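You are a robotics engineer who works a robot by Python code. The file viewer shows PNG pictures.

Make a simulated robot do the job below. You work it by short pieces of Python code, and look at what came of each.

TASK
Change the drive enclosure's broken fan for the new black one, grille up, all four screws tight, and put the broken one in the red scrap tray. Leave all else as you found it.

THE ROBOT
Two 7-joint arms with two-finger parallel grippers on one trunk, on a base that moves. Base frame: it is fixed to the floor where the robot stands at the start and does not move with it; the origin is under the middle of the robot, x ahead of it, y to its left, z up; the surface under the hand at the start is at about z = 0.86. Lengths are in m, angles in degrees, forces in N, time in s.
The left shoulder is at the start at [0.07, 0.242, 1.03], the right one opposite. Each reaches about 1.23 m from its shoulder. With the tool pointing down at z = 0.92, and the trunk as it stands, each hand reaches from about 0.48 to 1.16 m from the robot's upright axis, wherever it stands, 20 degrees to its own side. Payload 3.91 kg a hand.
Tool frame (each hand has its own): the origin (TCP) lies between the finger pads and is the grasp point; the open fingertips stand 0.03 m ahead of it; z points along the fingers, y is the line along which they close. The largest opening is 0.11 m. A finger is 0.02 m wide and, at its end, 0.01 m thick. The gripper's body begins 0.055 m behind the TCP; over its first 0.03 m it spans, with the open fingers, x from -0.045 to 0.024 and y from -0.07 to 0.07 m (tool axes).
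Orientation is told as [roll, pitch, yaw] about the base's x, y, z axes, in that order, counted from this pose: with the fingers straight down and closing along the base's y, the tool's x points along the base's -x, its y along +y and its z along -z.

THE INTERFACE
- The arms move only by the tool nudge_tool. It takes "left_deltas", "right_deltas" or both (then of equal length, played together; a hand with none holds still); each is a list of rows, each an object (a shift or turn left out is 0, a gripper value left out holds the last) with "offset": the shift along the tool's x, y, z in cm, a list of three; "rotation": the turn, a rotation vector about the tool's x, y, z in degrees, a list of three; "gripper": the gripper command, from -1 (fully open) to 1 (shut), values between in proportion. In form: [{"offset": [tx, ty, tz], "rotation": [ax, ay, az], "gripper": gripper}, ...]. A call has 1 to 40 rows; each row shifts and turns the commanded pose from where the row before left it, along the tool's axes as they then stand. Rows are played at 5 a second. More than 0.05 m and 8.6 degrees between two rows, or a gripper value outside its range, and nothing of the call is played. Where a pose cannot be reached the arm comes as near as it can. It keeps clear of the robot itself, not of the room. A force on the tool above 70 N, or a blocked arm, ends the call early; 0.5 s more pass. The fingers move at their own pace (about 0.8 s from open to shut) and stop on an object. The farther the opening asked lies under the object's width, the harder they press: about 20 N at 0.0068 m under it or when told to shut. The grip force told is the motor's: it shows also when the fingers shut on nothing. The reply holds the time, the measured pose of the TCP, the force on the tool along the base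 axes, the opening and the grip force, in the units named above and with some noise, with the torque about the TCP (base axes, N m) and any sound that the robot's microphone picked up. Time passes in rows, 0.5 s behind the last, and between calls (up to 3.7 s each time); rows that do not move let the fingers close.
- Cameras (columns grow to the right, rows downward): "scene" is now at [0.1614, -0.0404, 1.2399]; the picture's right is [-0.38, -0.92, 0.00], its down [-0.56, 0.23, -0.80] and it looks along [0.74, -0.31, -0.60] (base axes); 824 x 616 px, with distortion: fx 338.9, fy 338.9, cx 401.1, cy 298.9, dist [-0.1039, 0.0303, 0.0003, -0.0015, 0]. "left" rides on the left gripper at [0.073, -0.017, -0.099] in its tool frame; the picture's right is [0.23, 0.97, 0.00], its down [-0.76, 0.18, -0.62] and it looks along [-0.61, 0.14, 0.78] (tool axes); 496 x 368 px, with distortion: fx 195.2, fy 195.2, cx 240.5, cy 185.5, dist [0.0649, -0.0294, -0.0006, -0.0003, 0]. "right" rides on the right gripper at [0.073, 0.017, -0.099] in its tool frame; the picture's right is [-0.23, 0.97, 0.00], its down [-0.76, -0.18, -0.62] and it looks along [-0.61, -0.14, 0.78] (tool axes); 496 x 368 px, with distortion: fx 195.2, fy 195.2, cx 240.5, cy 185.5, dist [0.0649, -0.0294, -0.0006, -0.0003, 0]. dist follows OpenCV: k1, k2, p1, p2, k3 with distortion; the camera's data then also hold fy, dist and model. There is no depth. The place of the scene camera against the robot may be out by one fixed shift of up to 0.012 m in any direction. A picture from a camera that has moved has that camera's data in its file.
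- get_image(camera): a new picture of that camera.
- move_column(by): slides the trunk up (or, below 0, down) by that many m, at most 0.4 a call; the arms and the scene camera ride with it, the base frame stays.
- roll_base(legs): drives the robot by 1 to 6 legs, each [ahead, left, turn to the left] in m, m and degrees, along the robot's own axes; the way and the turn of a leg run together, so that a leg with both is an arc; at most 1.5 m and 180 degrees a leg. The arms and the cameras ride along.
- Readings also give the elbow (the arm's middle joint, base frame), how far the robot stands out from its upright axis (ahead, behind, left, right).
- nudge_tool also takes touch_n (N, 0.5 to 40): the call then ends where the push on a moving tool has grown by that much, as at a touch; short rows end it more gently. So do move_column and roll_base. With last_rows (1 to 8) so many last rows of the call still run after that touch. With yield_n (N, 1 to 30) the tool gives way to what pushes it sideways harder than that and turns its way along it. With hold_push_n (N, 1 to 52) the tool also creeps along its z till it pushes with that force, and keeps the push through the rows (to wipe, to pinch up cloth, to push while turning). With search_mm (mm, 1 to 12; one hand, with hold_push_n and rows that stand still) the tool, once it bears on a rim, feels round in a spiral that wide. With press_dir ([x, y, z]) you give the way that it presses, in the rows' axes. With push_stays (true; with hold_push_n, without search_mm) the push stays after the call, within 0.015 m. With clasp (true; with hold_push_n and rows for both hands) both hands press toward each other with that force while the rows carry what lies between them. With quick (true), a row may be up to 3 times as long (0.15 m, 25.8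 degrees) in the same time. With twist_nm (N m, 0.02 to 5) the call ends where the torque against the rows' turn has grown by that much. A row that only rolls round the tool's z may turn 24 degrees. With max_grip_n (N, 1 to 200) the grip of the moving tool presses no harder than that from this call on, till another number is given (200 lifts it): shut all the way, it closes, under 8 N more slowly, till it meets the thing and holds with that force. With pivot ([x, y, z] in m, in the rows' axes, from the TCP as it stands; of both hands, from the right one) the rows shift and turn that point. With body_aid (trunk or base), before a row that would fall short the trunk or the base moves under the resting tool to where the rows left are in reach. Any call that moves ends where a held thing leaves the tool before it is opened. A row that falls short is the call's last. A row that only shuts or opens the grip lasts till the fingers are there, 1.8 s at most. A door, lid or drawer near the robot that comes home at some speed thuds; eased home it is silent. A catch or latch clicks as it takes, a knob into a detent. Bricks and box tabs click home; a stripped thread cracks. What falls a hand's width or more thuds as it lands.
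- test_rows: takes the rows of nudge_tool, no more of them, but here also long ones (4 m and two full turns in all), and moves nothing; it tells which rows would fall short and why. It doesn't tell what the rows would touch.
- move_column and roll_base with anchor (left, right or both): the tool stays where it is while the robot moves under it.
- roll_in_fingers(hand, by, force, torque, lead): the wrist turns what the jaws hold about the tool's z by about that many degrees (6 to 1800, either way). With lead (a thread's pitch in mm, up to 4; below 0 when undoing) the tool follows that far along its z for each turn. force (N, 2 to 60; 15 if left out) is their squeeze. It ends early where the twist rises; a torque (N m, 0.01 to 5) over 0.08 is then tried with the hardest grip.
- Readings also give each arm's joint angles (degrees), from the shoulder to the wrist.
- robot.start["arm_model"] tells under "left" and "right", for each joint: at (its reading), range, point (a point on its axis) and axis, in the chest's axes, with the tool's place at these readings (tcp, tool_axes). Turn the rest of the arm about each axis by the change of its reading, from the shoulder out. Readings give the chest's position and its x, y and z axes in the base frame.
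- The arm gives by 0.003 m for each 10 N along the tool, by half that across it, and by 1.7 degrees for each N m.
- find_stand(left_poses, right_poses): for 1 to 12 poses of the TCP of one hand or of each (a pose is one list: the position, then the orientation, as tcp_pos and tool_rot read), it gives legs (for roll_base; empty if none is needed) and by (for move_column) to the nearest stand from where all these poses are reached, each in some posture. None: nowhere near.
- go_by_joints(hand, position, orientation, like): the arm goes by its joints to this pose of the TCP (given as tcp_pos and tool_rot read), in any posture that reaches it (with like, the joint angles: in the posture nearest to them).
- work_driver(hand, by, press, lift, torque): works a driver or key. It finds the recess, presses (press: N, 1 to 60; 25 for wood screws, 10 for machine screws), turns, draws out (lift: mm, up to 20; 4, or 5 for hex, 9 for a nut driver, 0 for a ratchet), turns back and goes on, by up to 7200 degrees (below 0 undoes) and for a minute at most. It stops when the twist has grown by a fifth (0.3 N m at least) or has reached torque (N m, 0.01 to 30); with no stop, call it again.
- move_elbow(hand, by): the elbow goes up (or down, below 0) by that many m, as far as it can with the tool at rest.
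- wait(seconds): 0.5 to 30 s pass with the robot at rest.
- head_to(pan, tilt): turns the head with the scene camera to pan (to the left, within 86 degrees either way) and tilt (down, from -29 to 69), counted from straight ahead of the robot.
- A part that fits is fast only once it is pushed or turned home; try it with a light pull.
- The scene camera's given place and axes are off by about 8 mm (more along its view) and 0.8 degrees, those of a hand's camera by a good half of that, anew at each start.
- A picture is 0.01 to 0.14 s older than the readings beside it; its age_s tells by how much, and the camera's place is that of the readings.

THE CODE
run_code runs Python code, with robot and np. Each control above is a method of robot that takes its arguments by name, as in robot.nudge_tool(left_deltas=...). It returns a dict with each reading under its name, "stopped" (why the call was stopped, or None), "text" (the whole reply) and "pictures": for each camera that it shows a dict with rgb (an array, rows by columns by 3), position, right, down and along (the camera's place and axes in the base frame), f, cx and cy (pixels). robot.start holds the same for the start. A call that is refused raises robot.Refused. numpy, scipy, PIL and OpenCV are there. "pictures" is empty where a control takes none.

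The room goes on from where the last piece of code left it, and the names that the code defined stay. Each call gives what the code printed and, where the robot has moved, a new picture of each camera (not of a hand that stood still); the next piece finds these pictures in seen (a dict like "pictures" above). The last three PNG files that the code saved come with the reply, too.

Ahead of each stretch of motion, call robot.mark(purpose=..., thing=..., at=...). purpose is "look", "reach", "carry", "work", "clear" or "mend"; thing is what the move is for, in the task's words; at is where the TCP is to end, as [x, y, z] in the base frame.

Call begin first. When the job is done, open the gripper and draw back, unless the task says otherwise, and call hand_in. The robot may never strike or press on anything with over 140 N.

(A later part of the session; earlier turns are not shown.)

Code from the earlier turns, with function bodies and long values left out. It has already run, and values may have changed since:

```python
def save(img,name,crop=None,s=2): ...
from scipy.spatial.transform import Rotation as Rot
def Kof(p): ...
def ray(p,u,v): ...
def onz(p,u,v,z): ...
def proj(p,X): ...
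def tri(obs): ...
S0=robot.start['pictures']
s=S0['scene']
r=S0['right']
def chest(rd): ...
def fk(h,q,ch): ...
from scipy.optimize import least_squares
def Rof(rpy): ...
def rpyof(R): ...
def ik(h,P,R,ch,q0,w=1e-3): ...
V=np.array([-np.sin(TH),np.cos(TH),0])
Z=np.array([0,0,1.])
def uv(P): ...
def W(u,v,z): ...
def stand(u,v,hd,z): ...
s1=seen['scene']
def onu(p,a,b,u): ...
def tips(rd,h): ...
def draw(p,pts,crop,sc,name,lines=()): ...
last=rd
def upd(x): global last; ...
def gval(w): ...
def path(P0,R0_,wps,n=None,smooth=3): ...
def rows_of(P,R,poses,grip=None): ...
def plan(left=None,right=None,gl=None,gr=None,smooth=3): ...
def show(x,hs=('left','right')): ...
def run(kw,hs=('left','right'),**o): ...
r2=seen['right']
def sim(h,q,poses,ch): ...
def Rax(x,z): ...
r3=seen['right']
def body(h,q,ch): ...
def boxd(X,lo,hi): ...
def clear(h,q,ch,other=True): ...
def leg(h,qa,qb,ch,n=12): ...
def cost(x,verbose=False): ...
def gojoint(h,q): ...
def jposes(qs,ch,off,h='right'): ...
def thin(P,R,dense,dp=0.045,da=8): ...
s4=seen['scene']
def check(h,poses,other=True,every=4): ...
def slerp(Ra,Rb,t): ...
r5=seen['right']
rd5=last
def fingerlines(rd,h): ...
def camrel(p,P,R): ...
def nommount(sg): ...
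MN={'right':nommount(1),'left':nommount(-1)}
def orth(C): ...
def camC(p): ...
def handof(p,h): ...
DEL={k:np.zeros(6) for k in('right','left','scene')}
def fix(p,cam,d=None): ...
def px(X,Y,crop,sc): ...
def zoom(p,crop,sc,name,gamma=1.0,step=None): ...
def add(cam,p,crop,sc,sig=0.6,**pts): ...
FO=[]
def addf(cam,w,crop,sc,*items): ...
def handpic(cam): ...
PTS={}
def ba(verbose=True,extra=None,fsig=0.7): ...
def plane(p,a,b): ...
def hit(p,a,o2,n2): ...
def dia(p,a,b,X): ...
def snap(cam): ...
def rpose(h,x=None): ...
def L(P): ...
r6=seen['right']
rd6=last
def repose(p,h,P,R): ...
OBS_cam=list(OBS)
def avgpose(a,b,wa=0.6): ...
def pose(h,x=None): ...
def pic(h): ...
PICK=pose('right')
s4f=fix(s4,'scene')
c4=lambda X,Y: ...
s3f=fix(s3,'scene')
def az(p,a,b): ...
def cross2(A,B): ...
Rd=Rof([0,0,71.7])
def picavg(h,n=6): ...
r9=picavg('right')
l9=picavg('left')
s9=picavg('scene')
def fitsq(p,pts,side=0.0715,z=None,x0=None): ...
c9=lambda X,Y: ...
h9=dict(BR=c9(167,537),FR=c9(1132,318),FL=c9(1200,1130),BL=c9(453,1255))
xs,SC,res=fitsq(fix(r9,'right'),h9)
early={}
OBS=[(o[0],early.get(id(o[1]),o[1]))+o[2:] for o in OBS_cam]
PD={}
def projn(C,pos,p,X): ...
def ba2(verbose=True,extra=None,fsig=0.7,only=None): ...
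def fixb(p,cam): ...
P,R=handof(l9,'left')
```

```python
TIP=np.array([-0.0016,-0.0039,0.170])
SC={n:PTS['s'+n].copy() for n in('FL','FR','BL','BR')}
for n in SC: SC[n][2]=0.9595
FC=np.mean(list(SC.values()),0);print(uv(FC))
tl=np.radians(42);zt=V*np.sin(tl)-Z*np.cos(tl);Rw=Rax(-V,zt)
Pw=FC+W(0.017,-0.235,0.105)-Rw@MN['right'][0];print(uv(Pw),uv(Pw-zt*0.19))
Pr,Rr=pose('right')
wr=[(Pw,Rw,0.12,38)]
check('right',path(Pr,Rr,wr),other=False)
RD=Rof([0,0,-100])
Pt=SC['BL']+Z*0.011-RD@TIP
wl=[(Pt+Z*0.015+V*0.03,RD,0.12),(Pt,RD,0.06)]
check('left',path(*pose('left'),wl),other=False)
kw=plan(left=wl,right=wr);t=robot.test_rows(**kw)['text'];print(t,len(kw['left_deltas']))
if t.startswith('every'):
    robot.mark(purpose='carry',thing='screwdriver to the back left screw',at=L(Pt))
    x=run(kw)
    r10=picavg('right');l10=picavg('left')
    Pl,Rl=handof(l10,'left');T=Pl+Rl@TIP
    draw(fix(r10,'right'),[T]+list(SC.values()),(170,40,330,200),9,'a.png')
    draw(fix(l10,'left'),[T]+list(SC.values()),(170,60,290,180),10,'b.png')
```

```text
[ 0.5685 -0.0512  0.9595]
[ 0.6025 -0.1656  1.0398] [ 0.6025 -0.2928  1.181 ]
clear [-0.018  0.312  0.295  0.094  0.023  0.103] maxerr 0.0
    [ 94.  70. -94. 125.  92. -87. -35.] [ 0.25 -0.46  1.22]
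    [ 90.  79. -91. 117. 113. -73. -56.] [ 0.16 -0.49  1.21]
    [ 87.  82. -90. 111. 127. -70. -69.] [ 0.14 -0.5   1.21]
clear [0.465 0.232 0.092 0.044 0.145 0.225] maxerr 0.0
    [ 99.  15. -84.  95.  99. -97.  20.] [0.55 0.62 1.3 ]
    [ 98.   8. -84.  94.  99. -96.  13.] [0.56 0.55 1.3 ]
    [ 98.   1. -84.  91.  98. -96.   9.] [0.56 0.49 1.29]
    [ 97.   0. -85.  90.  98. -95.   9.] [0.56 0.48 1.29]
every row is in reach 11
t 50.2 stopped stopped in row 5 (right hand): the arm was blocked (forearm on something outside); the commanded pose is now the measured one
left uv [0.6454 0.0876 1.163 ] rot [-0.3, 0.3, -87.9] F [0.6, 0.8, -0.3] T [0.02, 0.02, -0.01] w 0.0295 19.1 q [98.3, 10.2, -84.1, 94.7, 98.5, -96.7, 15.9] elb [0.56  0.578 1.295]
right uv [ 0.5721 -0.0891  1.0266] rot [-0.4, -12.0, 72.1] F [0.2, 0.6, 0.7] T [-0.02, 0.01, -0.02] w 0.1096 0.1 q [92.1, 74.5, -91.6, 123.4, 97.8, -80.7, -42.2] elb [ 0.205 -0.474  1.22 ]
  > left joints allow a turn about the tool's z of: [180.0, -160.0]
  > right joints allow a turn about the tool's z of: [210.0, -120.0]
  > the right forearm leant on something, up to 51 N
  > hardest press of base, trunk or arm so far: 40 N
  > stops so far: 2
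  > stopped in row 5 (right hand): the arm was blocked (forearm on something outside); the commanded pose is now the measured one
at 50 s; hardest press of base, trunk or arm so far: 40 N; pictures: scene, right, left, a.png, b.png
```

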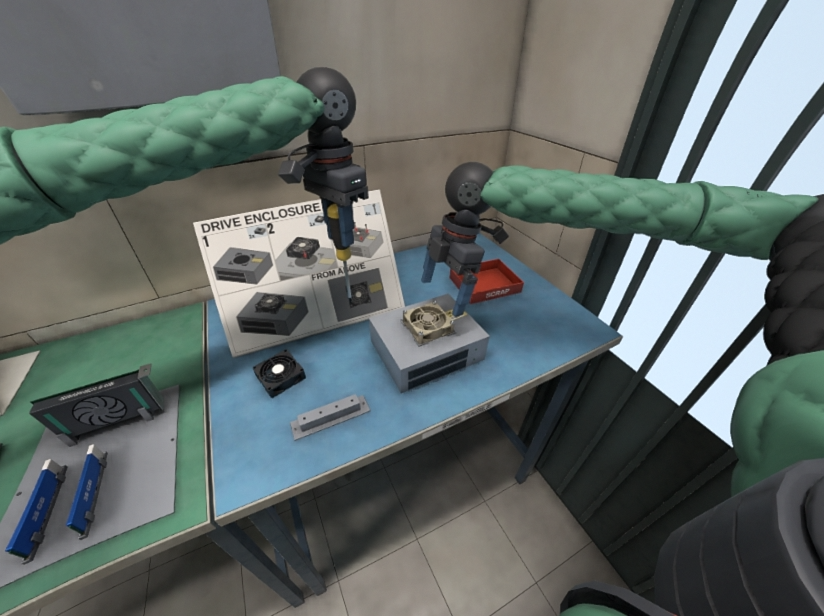

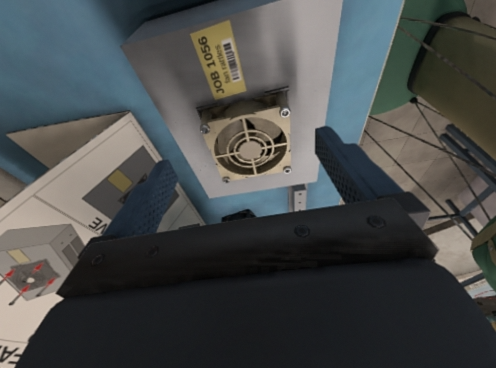

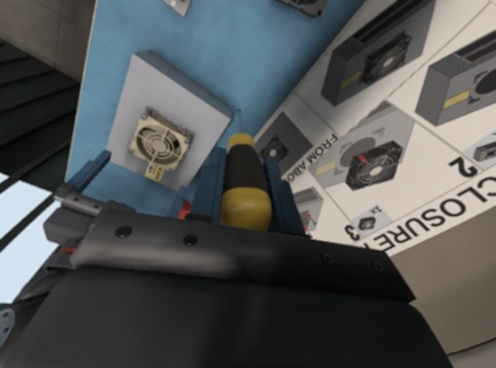

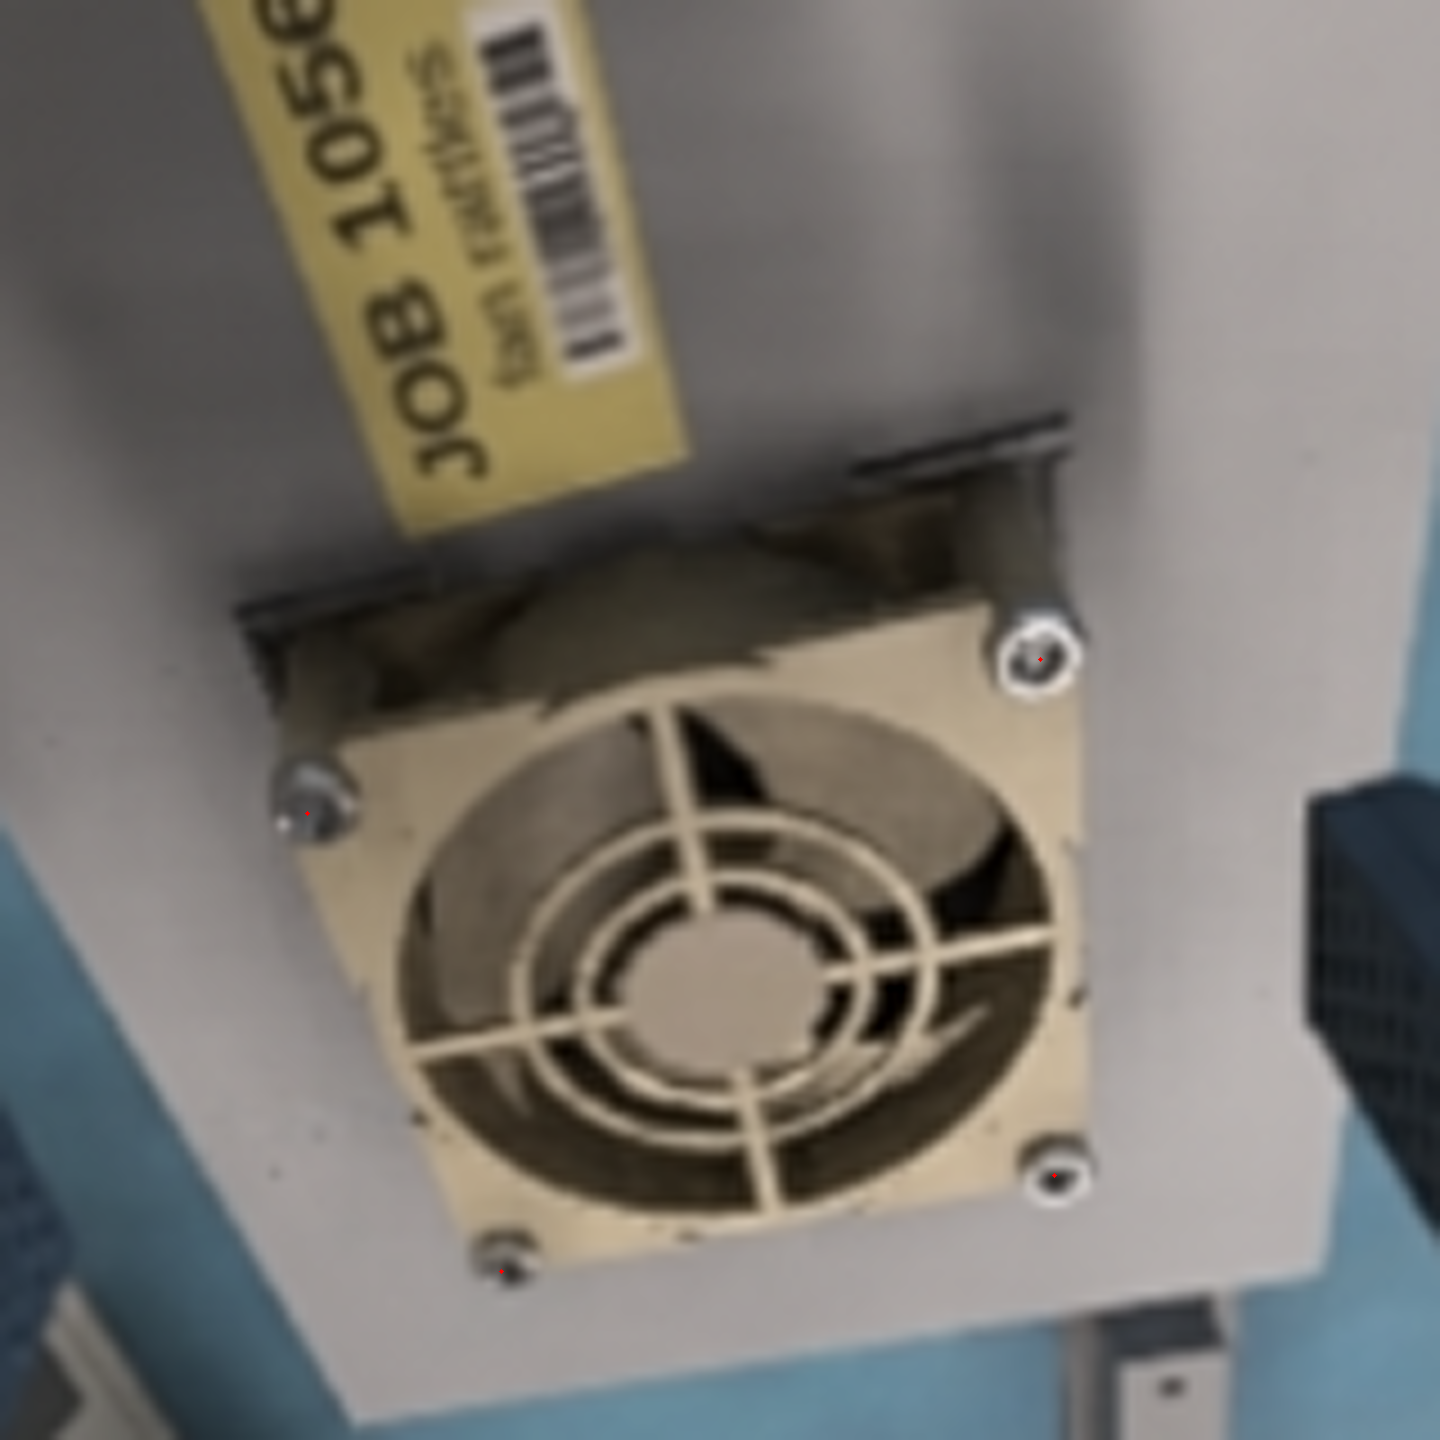

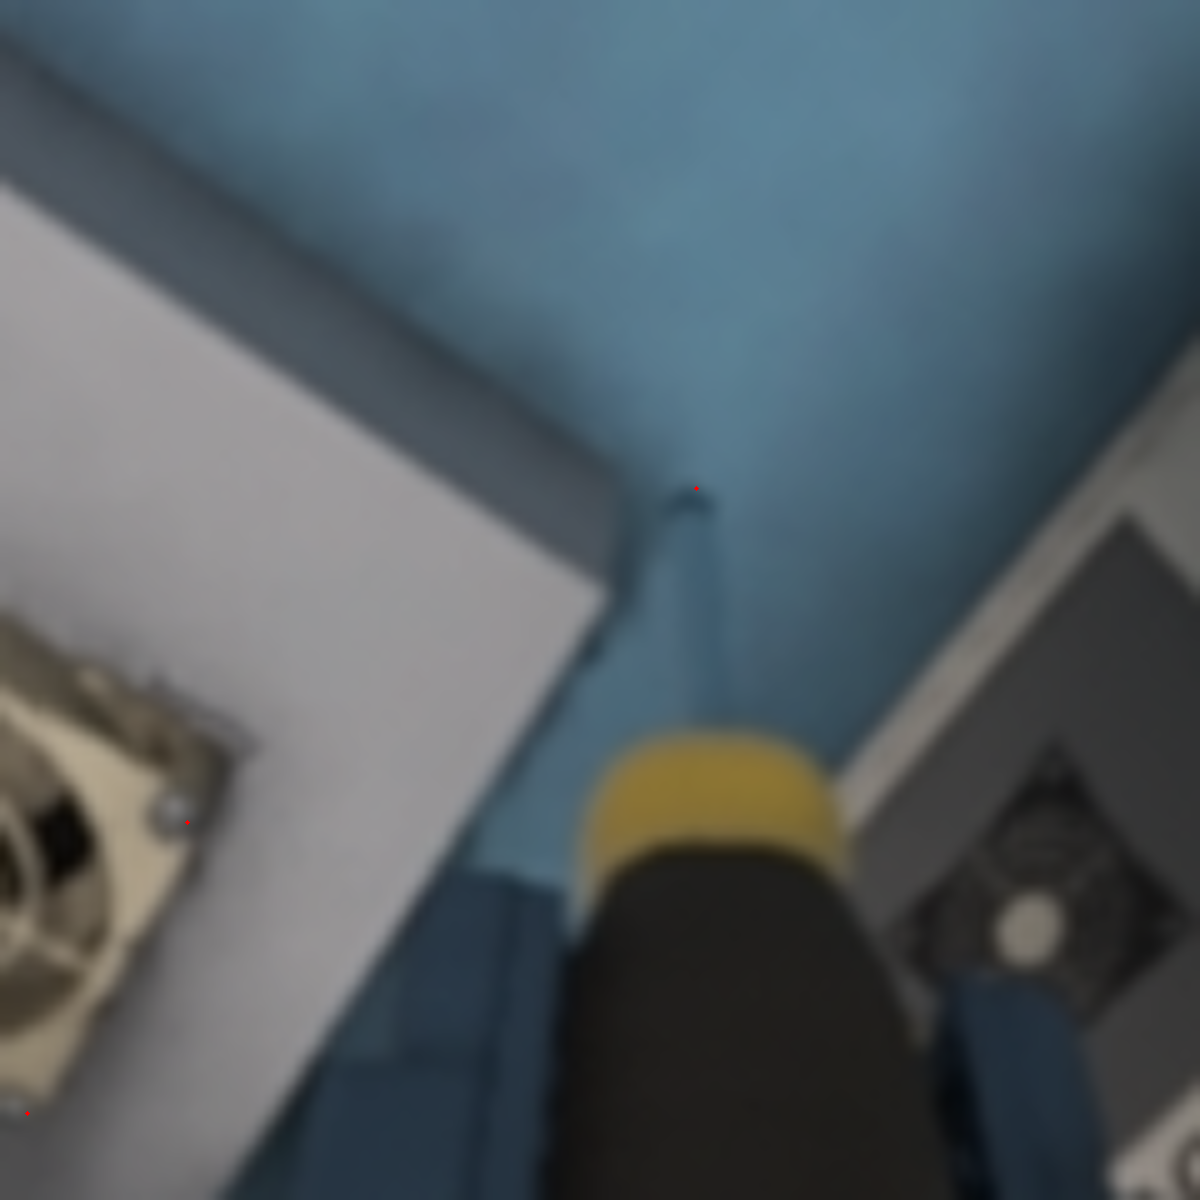

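```python
robot.mark(purpose='mend',thing='room for the right elbow',at=L(rpose('right')[0]))
x=upd(robot.roll_base(legs=[[0,0.08,0]],anchor='both'));show(x);print(x['robot x, y, heading'])
Pr,Rr=pose('right')
Pw=FC+W(0.017,-0.235,0.105)-Rw@MN['right'][0]
check('right',path(Pr,Rr,[(Pw,Rw,0.12,38)]),other=False)
check('right',path(Pr,Rr,[(W(0.57,-0.05,1.0),Rd,0.12,38),(W(0.72,-0.32,0.95),Rd,0.2),(W(0.72,-0.32,0.9),Rd,0.2),(PICK[0]+Z*.06,PICK[1],0.2)]),other=False)
```

```text
t 51.8 stopped stopped in leg 1: the robot was blocked (right forearm on something outside, right, 1.16 m up); the commanded pose is now the measured one
left uv [0.646  0.0859 1.1614] rot [-0.1, 0.4, -87.7] F [-0.4, -0.7, 0.3] T [0.01, 0.0, 0.01] w 0.0295 19.8 q [98.3, 10.3, -84.1, 94.8, 98.5, -96.7, 16.0] elb [0.56  0.581 1.298]
right uv [ 0.5778 -0.0888  1.026 ] rot [-0.2, -12.1, 71.9] F [0.2, -0.1, -0.5] T [0.03, 0.02, -0.02] w 0.1096 0.1 q [91.9, 74.2, -91.6, 122.9, 98.0, -80.7, -42.3] elb [ 0.206 -0.471  1.22 ]
  > the right forearm leant on something, up to 35 N
  > hardest press of base, trunk or arm so far: 40 N
  > stops so far: 3
  > stopped in leg 1: the robot was blocked (right forearm on something outside, right, 1.16 m up); the commanded pose is now the measured one
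[0.05, 0.2776, -18.4]
clear [-0.018  0.313  0.314  0.095  0.03   0.11 ] maxerr 0.0
    [ 92.  75. -91. 122. 100. -80. -44.] [ 0.2  -0.48  1.22]
    [ 87.  82. -89. 112. 125. -70. -67.] [ 0.14 -0.5   1.21]
    [ 87.  82. -89. 111. 127. -70. -69.] [ 0.14 -0.5   1.21]
clear [ 0.006  0.07   0.297  0.047 -0.005 -0.002] maxerr 0.0
    [ 92.  73. -92. 123.  97. -82. -41.] [ 0.22 -0.47  1.22]
    [ 92.  70. -95. 119.  89. -87. -41.] [ 0.24 -0.46  1.21]
    [ 90.  72. -96. 103.  89. -85. -59.] [ 0.22 -0.47  1.21]
    [ 87.  68. -97.  88.  88. -81. -69.] [ 0.26 -0.46  1.2 ]
    [ 90.  58. -97.  72.  87. -85. -74.] [ 0.34 -0.4   1.21]
    [ 90.  58. -97.  72.  87. -85. -74.] [ 0.34 -0.4   1.21]
at 52 s; hardest press of base, trunk or arm so far: 40 N; pictures: scene, right
```

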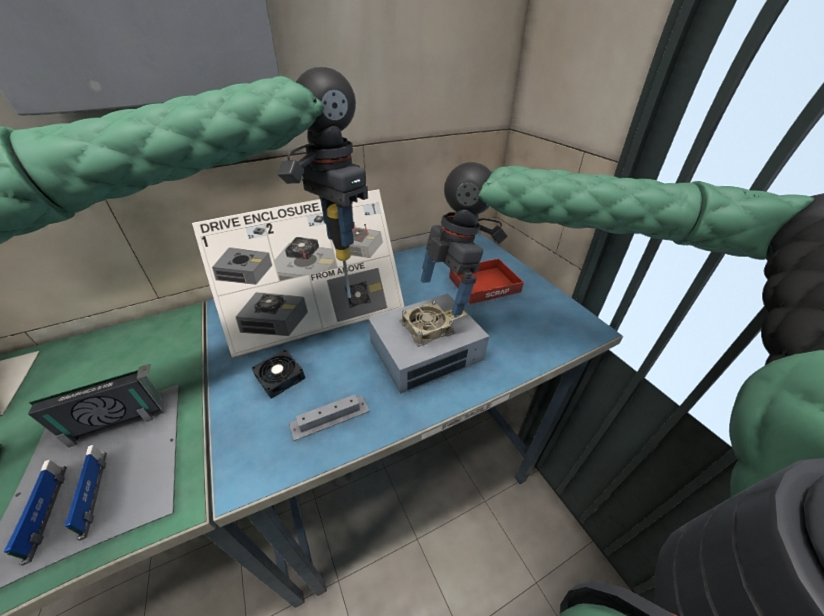

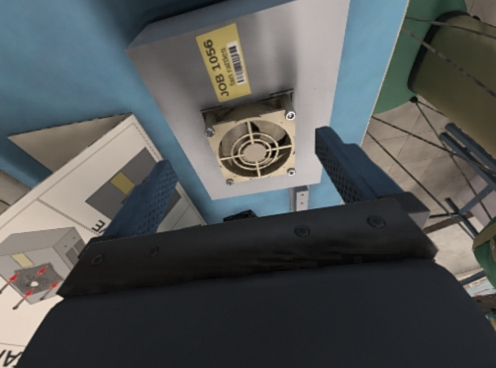

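```python
print(last['text'][-900:])
r3p=fix(r3,'right')
draw(r3p,[W(0.205,-0.53,1.16),W(0.205,-0.474,1.22),W(0.205,-0.54,1.0),W(0.205,-0.54,0.5)],(0,0,496,260),3,'a.png')
draw(s4f,[W(0.205,-0.53,1.16),W(0.3,-0.53,1.16),W(0.4,-0.53,1.16),W(0.5,-0.53,1.16)],(520,0,824,616),2,'b.png')
draw(s3f,[W(0.205,-0.53,1.16),W(0.3,-0.53,1.16),W(0.4,-0.53,1.16),W(0.5,-0.53,1.16)],(520,0,824,616),2,'c.png')
```

```text
.8, 98.5, -96.7, 16.0]
left_elbow: [0.7139, 0.3757, 1.2975]
right_tcp_pos: [0.5207, -0.2657, 1.026]
right_tool_rot: [-0.2, -12.1, 71.9]
right_ft_force: [0.2, -0.1, -0.5]
right_torque: [0.03, 0.02, -0.02]
right_grip_width: 0.1096
right_grip_force: 0.1
right_joint angles: [91.9, 74.2, -91.6, 122.9, 98.0, -80.7, -42.3]
right_elbow: [0.0481, -0.5121, 1.2195]
the right forearm leant on something, up to 35 N
trunk travel left (down, up): [-0.66, 0.28]
robot x, y, heading: [0.05, 0.2776, -18.4]
stands out: [0.752, 0.27, 0.368, 0.842]
chest position: [0.055, 0.2722, 1.2143]
chest axes: [[0.9488, -0.3158, -0.0092], [0.3159, 0.9488, 0.0043], [0.0074, -0.0069, 0.9999]]
head pan, tilt: [-25.1, 38.1]
hardest press of base, trunk or arm so far: 40 N
stops so far: 3
stopped in leg 1: the robot was blocked (right forearm on something outside, right, 1.16 m up); the commanded pose is now the measured one
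at 52 s; hardest press of base, trunk or arm so far: 40 N; pictures: a.png, b.png, c.png
```

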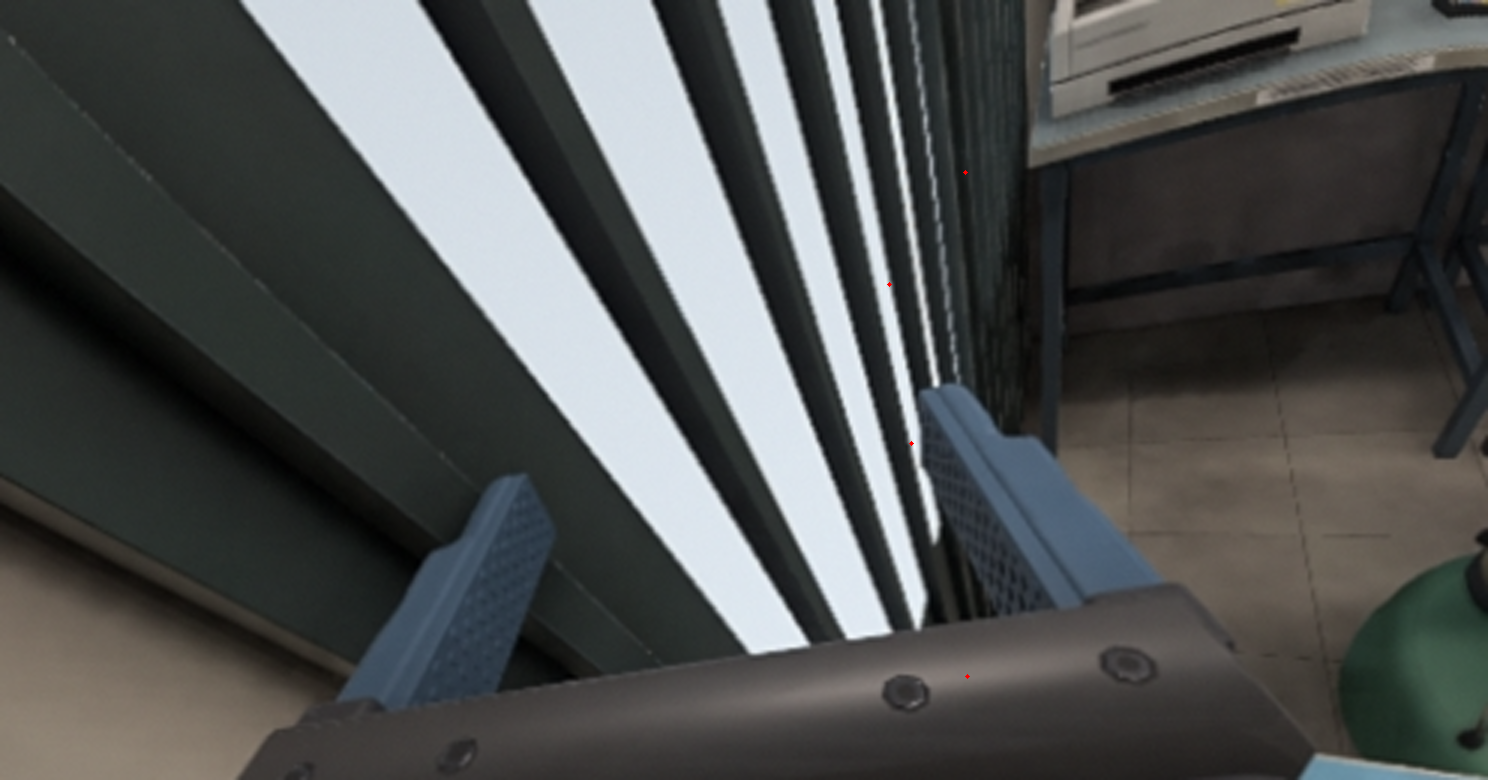

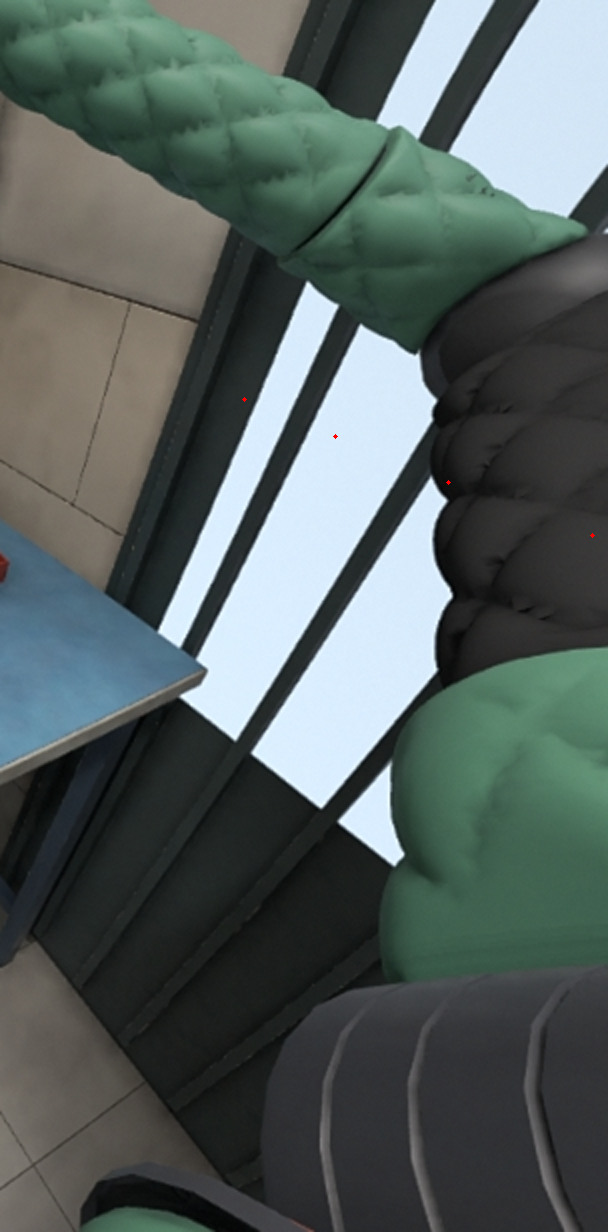

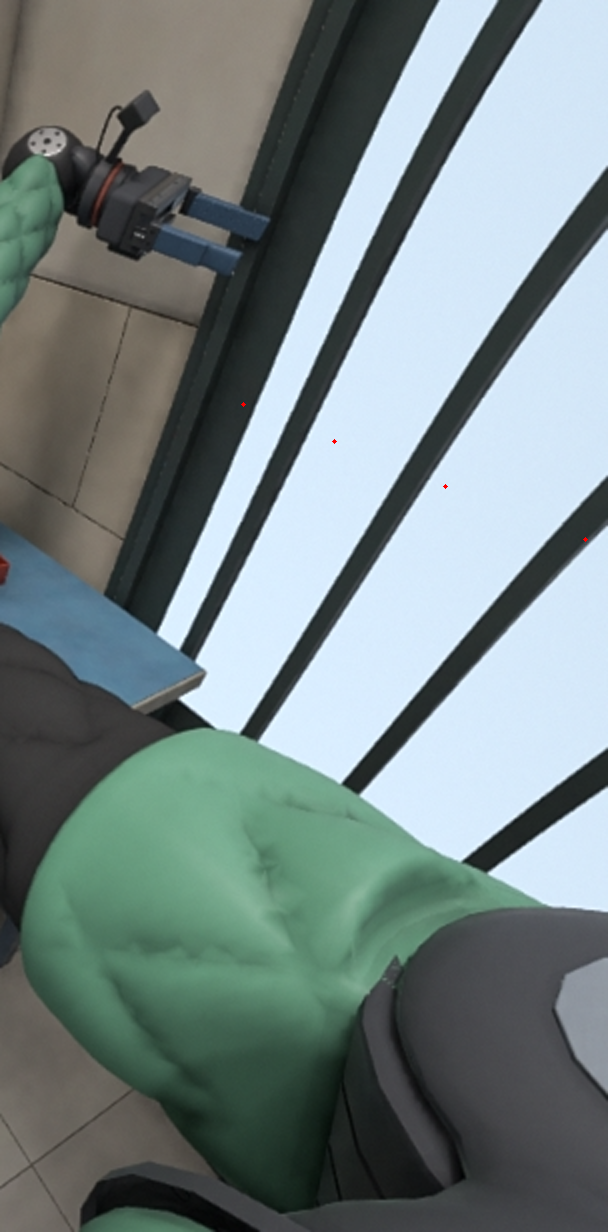

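```python
Pr,Rr=pose('right')
Pn=Pr+W(0.035,0.02,0.0);Rn=slerp(Rr,Rd,0.3)
check('right',path(Pr,Rr,[(Pn,Rn,0.08)]),other=False)
robot.mark(purpose='mend',thing='right elbow off the door',at=L(Pn))
x=run(plan(right=[(Pn,Rn,0.08)]),('right',))
if not x['stopped']:
    robot.mark(purpose='mend',thing='room for the right elbow',at=L(Pn))
    x=upd(robot.roll_base(legs=[[0,0.10,0]],anchor='both'));show(x);print(x['robot x, y, heading'])
    Pr,Rr=pose('right')
    check('right',path(Pr,Rr,[(Pw,Rw,0.12,38)]),other=False)
    check('right',path(Pr,Rr,[(W(0.57,-0.05,1.0),Rd,0.12,38),(W(0.72,-0.32,0.95),Rd,0.2),(W(0.72,-0.32,0.9),Rd,0.2),(PICK[0]+Z*.06,PICK[1],0.2),(PICK[0],PICK[1],0.2)]),other=False)
```

```text
clear [0.005 0.303 0.276 0.078 0.029 0.109] maxerr 0.0
    [ 92.  73. -92. 122.  98. -81. -42.] [ 0.21 -0.48  1.22]
    [ 92.  69. -92. 119.  96. -83. -40.] [ 0.26 -0.46  1.22]
    [ 92.  69. -92. 119.  96. -83. -40.] [ 0.26 -0.46  1.22]
t 53.3 stopped None
right uv [ 0.6111 -0.0692  1.0251] rot [-0.1, -8.5, 71.8] F [0.6, -0.1, 0.8] T [0.0, 0.02, 0.03] w 0.1096 0.1 q [91.9, 68.9, -91.4, 119.4, 95.6, -83.2, -40.1] elb [ 0.253 -0.456  1.224]
  > right joints allow a turn about the tool's z of: [210.0, -130.0]
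  > hardest press of base, trunk or arm so far: 40 N
  > stops so far: 3
t 56.0 stopped None
left uv [0.6461 0.0846 1.1615] rot [-0.1, 0.4, -87.6] F [-0.3, -0.4, -0.3] T [0.03, -0.03, 0.02] w 0.0295 19.2 q [98.6, -0.1, -84.5, 84.7, 97.8, -96.2, 16.2] elb [0.561 0.583 1.298]
right uv [ 0.6119 -0.0728  1.0252] rot [-0.1, -8.6, 71.8] F [0.9, 0.2, 0.7] T [-0.02, 0.02, 0.04] w 0.1096 0.2 q [90.5, 76.1, -89.9, 115.4, 96.4, -84.8, -51.3] elb [ 0.191 -0.378  1.22 ]
  > hardest press of base, trunk or arm so far: 40 N
  > stops so far: 3
[0.0748, 0.3711, -18.5]
clear [0.072 0.302 0.285 0.077 0.029 0.109] maxerr 0.0
    [ 90.  77. -90. 115.  99. -84. -53.] [ 0.18 -0.39  1.21]
    [ 87.  84. -88. 106. 123. -77. -73.] [ 0.12 -0.41  1.21]
    [ 86.  85. -88. 103. 130. -77. -78.] [ 0.11 -0.41  1.21]
clear [ 0.088  0.068  0.279  0.043 -0.005 -0.005] maxerr 0.0
    [ 90.  76. -90. 116.  96. -86. -50.] [ 0.19 -0.39  1.21]
    [ 89.  77. -92. 116.  88. -88. -51.] [ 0.18 -0.39  1.21]
    [ 88.  76. -93.  98.  89. -85. -68.] [ 0.19 -0.39  1.2 ]
    [ 85.  71. -94.  81.  89. -81. -79.] [ 0.23 -0.37  1.19]
    [ 86.  59. -95.  63.  87. -82. -84.] [ 0.34 -0.32  1.19]
    [ 84.  58. -95.  61.  87. -80. -85.] [ 0.34 -0.31  1.18]
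at 56 s; hardest press of base, trunk or arm so far: 40 N; pictures: scene, right
```

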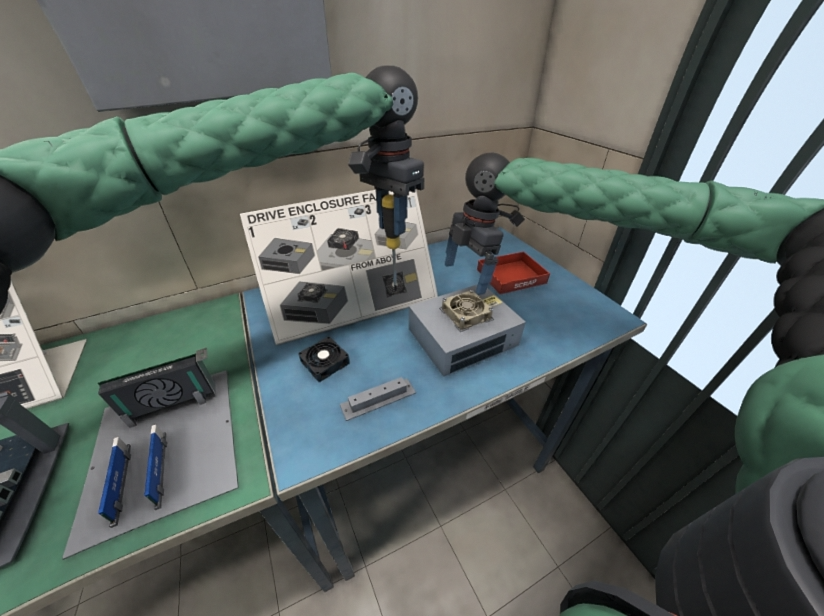

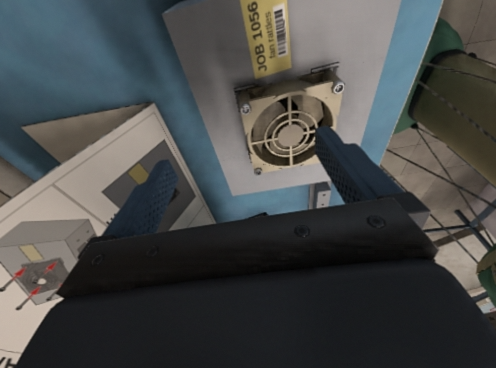

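```python
wr=[(Pw,Rw,0.12,38)]
Pt=SC['BL']+Z*0.011-RD@TIP
wl=[(Pt+Z*0.012+V*0.02,RD,0.1),(Pt,RD,0.05)]
check('left',path(*pose('left'),wl+[(SC[n]+Z*0.011-RD@TIP,RD,0.1) for n in('FL','FR','BR')]),other=False)
kw=plan(left=wl,right=wr);t=robot.test_rows(**kw)['text'];print(t,len(kw['left_deltas']))
def views(n,zr=9):
    global rr,ll
    rr=picavg('right');ll=picavg('left')
    Pl,Rl=handof(ll,'left');T=Pl+Rl@TIP
    c=proj(fix(rr,'right'),SC[n])[0].astype(int);cr=(c[0]-40,c[1]-30,c[0]+40,c[1]+50)
    draw(fix(rr,'right'),[T,SC[n]],cr,14,'a.png')
    draw(fix(ll,'left'),[T,SC[n]],(210,80,270,140),18,'b.png')
    print('crop r',cr,'tip',uv(T),'tip-screw',uv(T-SC[n])*1000)
    return cr
if t.startswith('every'):
    robot.mark(purpose='carry',thing='screwdriver to the back left screw',at=L(Pt))
    x=run(kw);cr=views('BL')
```

```text
clear [0.394 0.262 0.125 0.064 0.144 0.224] maxerr 0.0
    [ 98.  -1. -84.  84.  98. -96.  16.] [0.56 0.57 1.3 ]
    [ 98.  -7. -84.  81.  97. -96.   9.] [0.55 0.51 1.3 ]
    [ 98. -10. -85.  80.  97. -95.   9.] [0.55 0.48 1.29]
    [ 98. -13. -84.  82.  97. -94.  14.] [0.54 0.46 1.3 ]
    [ 98. -18. -85.  72.  97. -95.   9.] [0.52 0.41 1.29]
    [ 98. -18. -85.  67.  96. -95.   4.] [0.52 0.41 1.29]
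every row is in reach 9
t 58.8 stopped None
left uv [ 0.6072 -0.014   1.1415] rot [0.2, 0.1, -100.1] F [0.0, 0.2, -0.5] T [-0.01, 0.05, 0.02] w 0.0295 19.4 q [97.5, -9.8, -84.8, 78.3, 95.7, -95.0, 6.9] elb [0.547 0.492 1.288]
right uv [ 0.6034 -0.163   1.0401] rot [-0.1, -41.9, 71.8] F [0.8, -0.3, 0.6] T [0.0, 0.02, -0.01] w 0.1096 0.1 q [83.8, 85.2, -86.1, 103.2, 129.3, -76.4, -78.2] elb [ 0.106 -0.401  1.21 ]
  > left joints allow a turn about the tool's z of: [170.0, -170.0]
  > right joints allow a turn about the tool's z of: [250.0, -90.0]
  > hardest press of base, trunk or arm so far: 40 N
  > stops so far: 3
crop r (np.int64(208), np.int64(113), np.int64(288), np.int64(193)) tip [ 0.6044 -0.0151  0.9712] tip-screw [ 0.0501  0.8831 11.7022]
at 59 s; hardest press of base, trunk or arm so far: 40 N; pictures: scene, right, left, a.png, b.png
```

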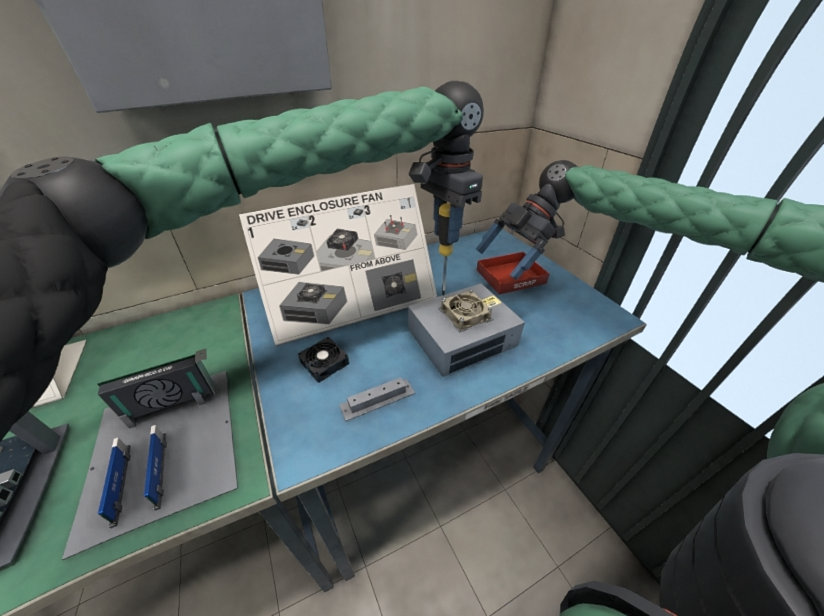

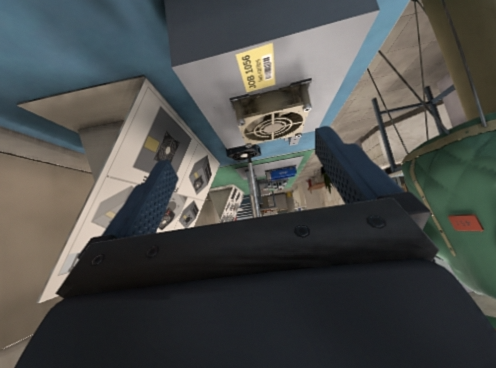

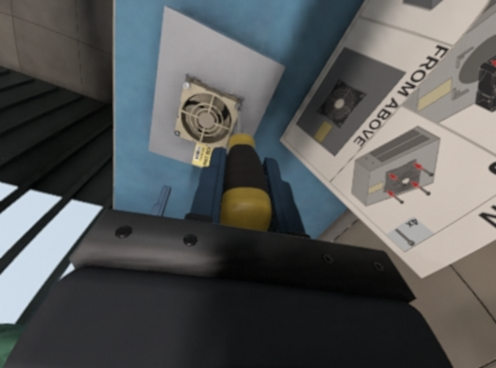

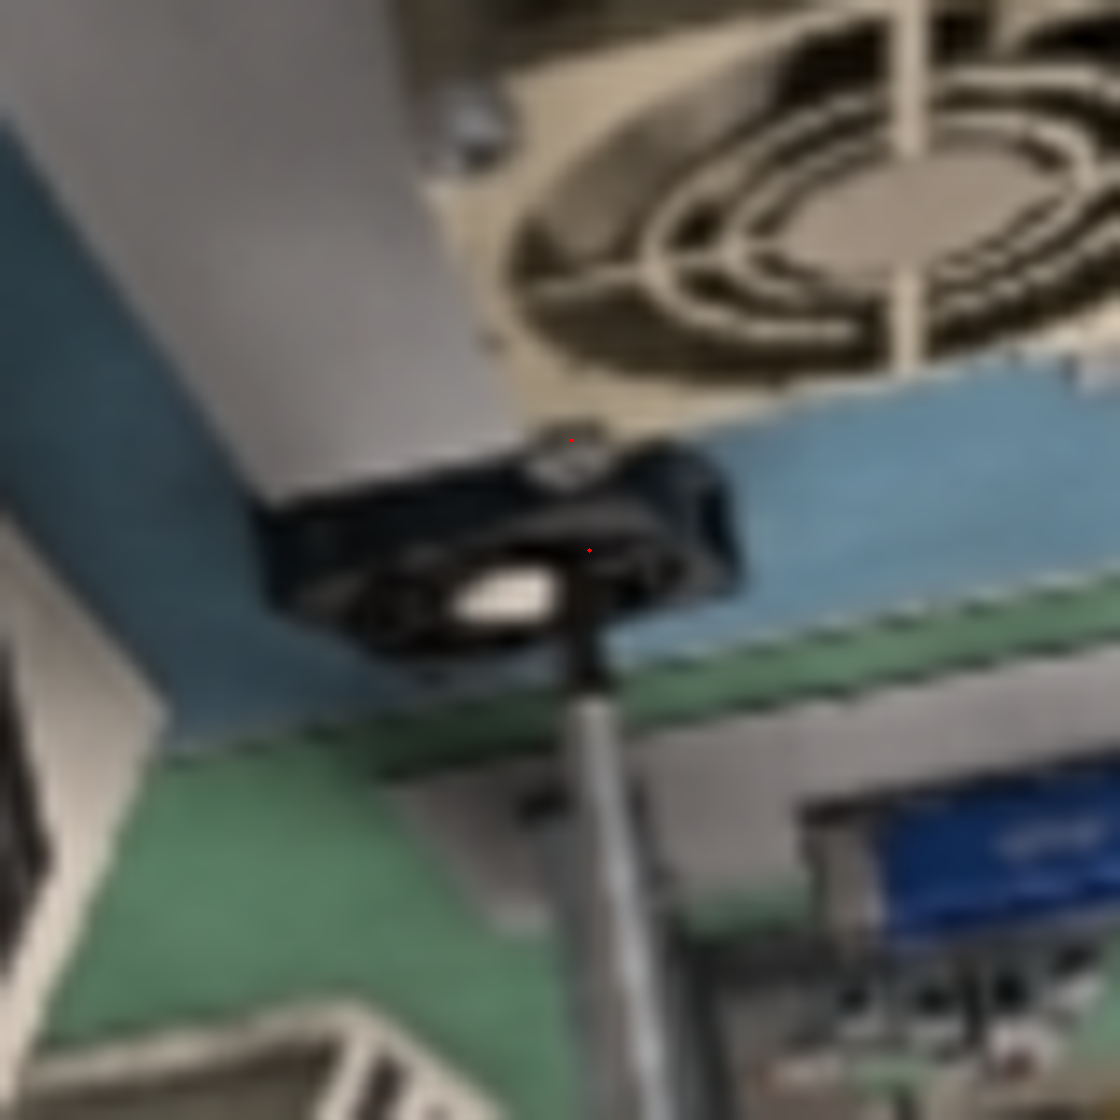

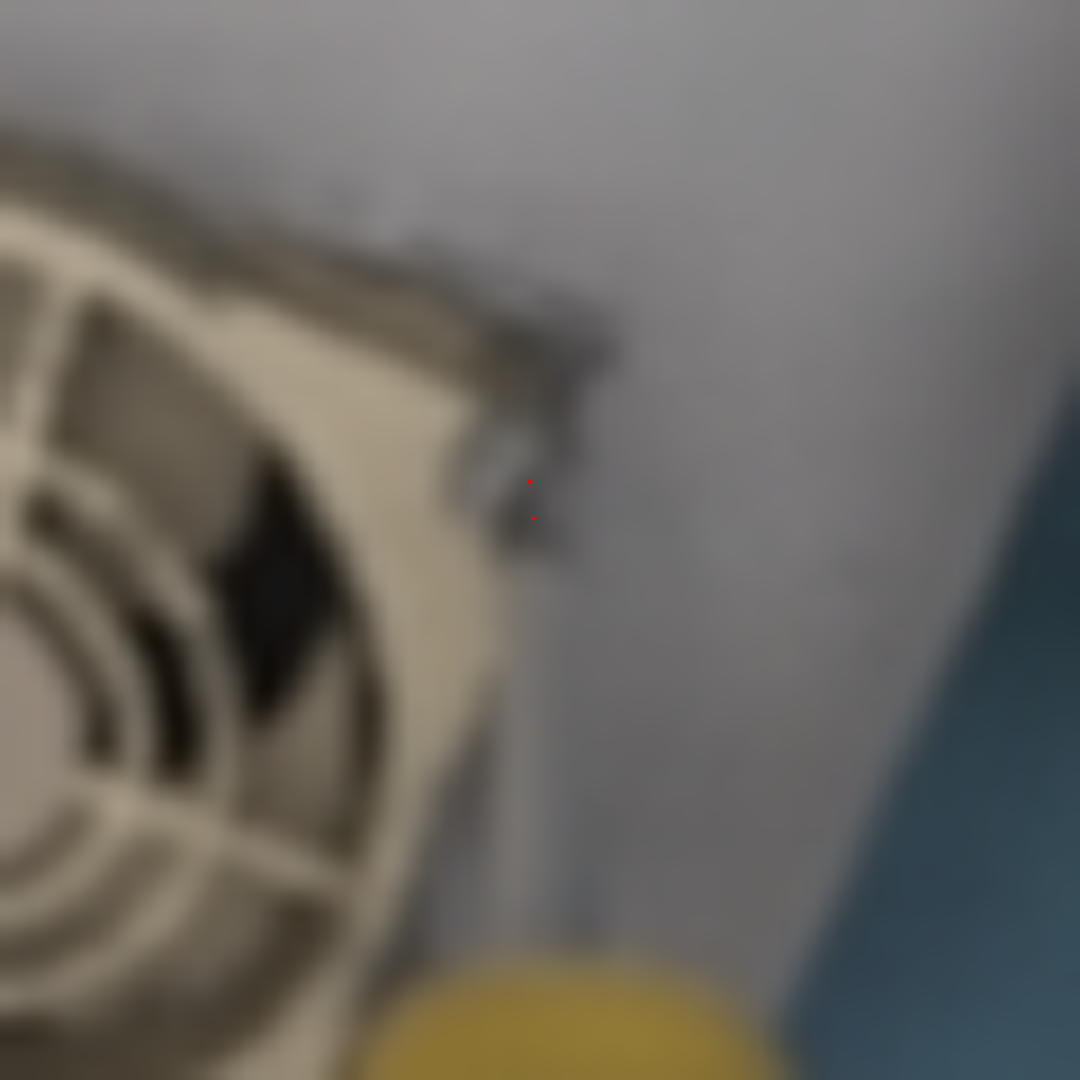

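```python
def shift(h,d,v=0.05,R=None,**o):
    P,R0_=pose(h)
    return run(plan(**{h:[(P+d,R0_ if R is None else R,v)]},smooth=2),(h,),**o)
robot.mark(purpose='work',thing='back left screw (undo)',at=L(rpose('left')[0]+W(-0.0012,-0.0004,-0.004)))
x=shift('left',W(-0.0012,-0.0004,-0.004))
x=upd(robot.work_driver(hand='left',by=-1800,press=10,lift=4));show(x,('left',))
cr=views('BL')
```

```text
t 59.5 stopped None
left uv [ 0.6062 -0.0121  1.1376] rot [0.2, 0.1, -100.1] F [0.5, 0.0, -0.4] T [-0.01, -0.03, -0.01] w 0.0295 19.9 q [97.3, -9.7, -84.9, 78.6, 95.5, -94.9, 7.1] elb [0.55  0.491 1.288]
  > left joints allow a turn about the tool's z of: [170.0, -170.0]
  > hardest press of base, trunk or arm so far: 40 N
  > stops so far: 3
t 120.1 stopped None
left uv [ 0.6037 -0.0168  1.1348] rot [0.4, 1.3, 33.2] F [-1.1, 1.0, -0.4] T [-0.01, -0.02, 0.03] w 0.0294 18.9 q [88.2, -11.2, -75.3, 78.4, 85.8, -103.2, 140.5] elb [0.549 0.477 1.215]
  > hardest press of base, trunk or arm so far: 40 N
  > stops so far: 3
  > turned: -645.0
crop r (np.int64(208), np.int64(113), np.int64(288), np.int64(193)) tip [ 0.6043 -0.0198  0.9646] tip-screw [-0.0137 -3.7962  5.0938]
at 120 s; hardest press of base, trunk or arm so far: 40 N; pictures: scene, left, a.png, b.png
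```

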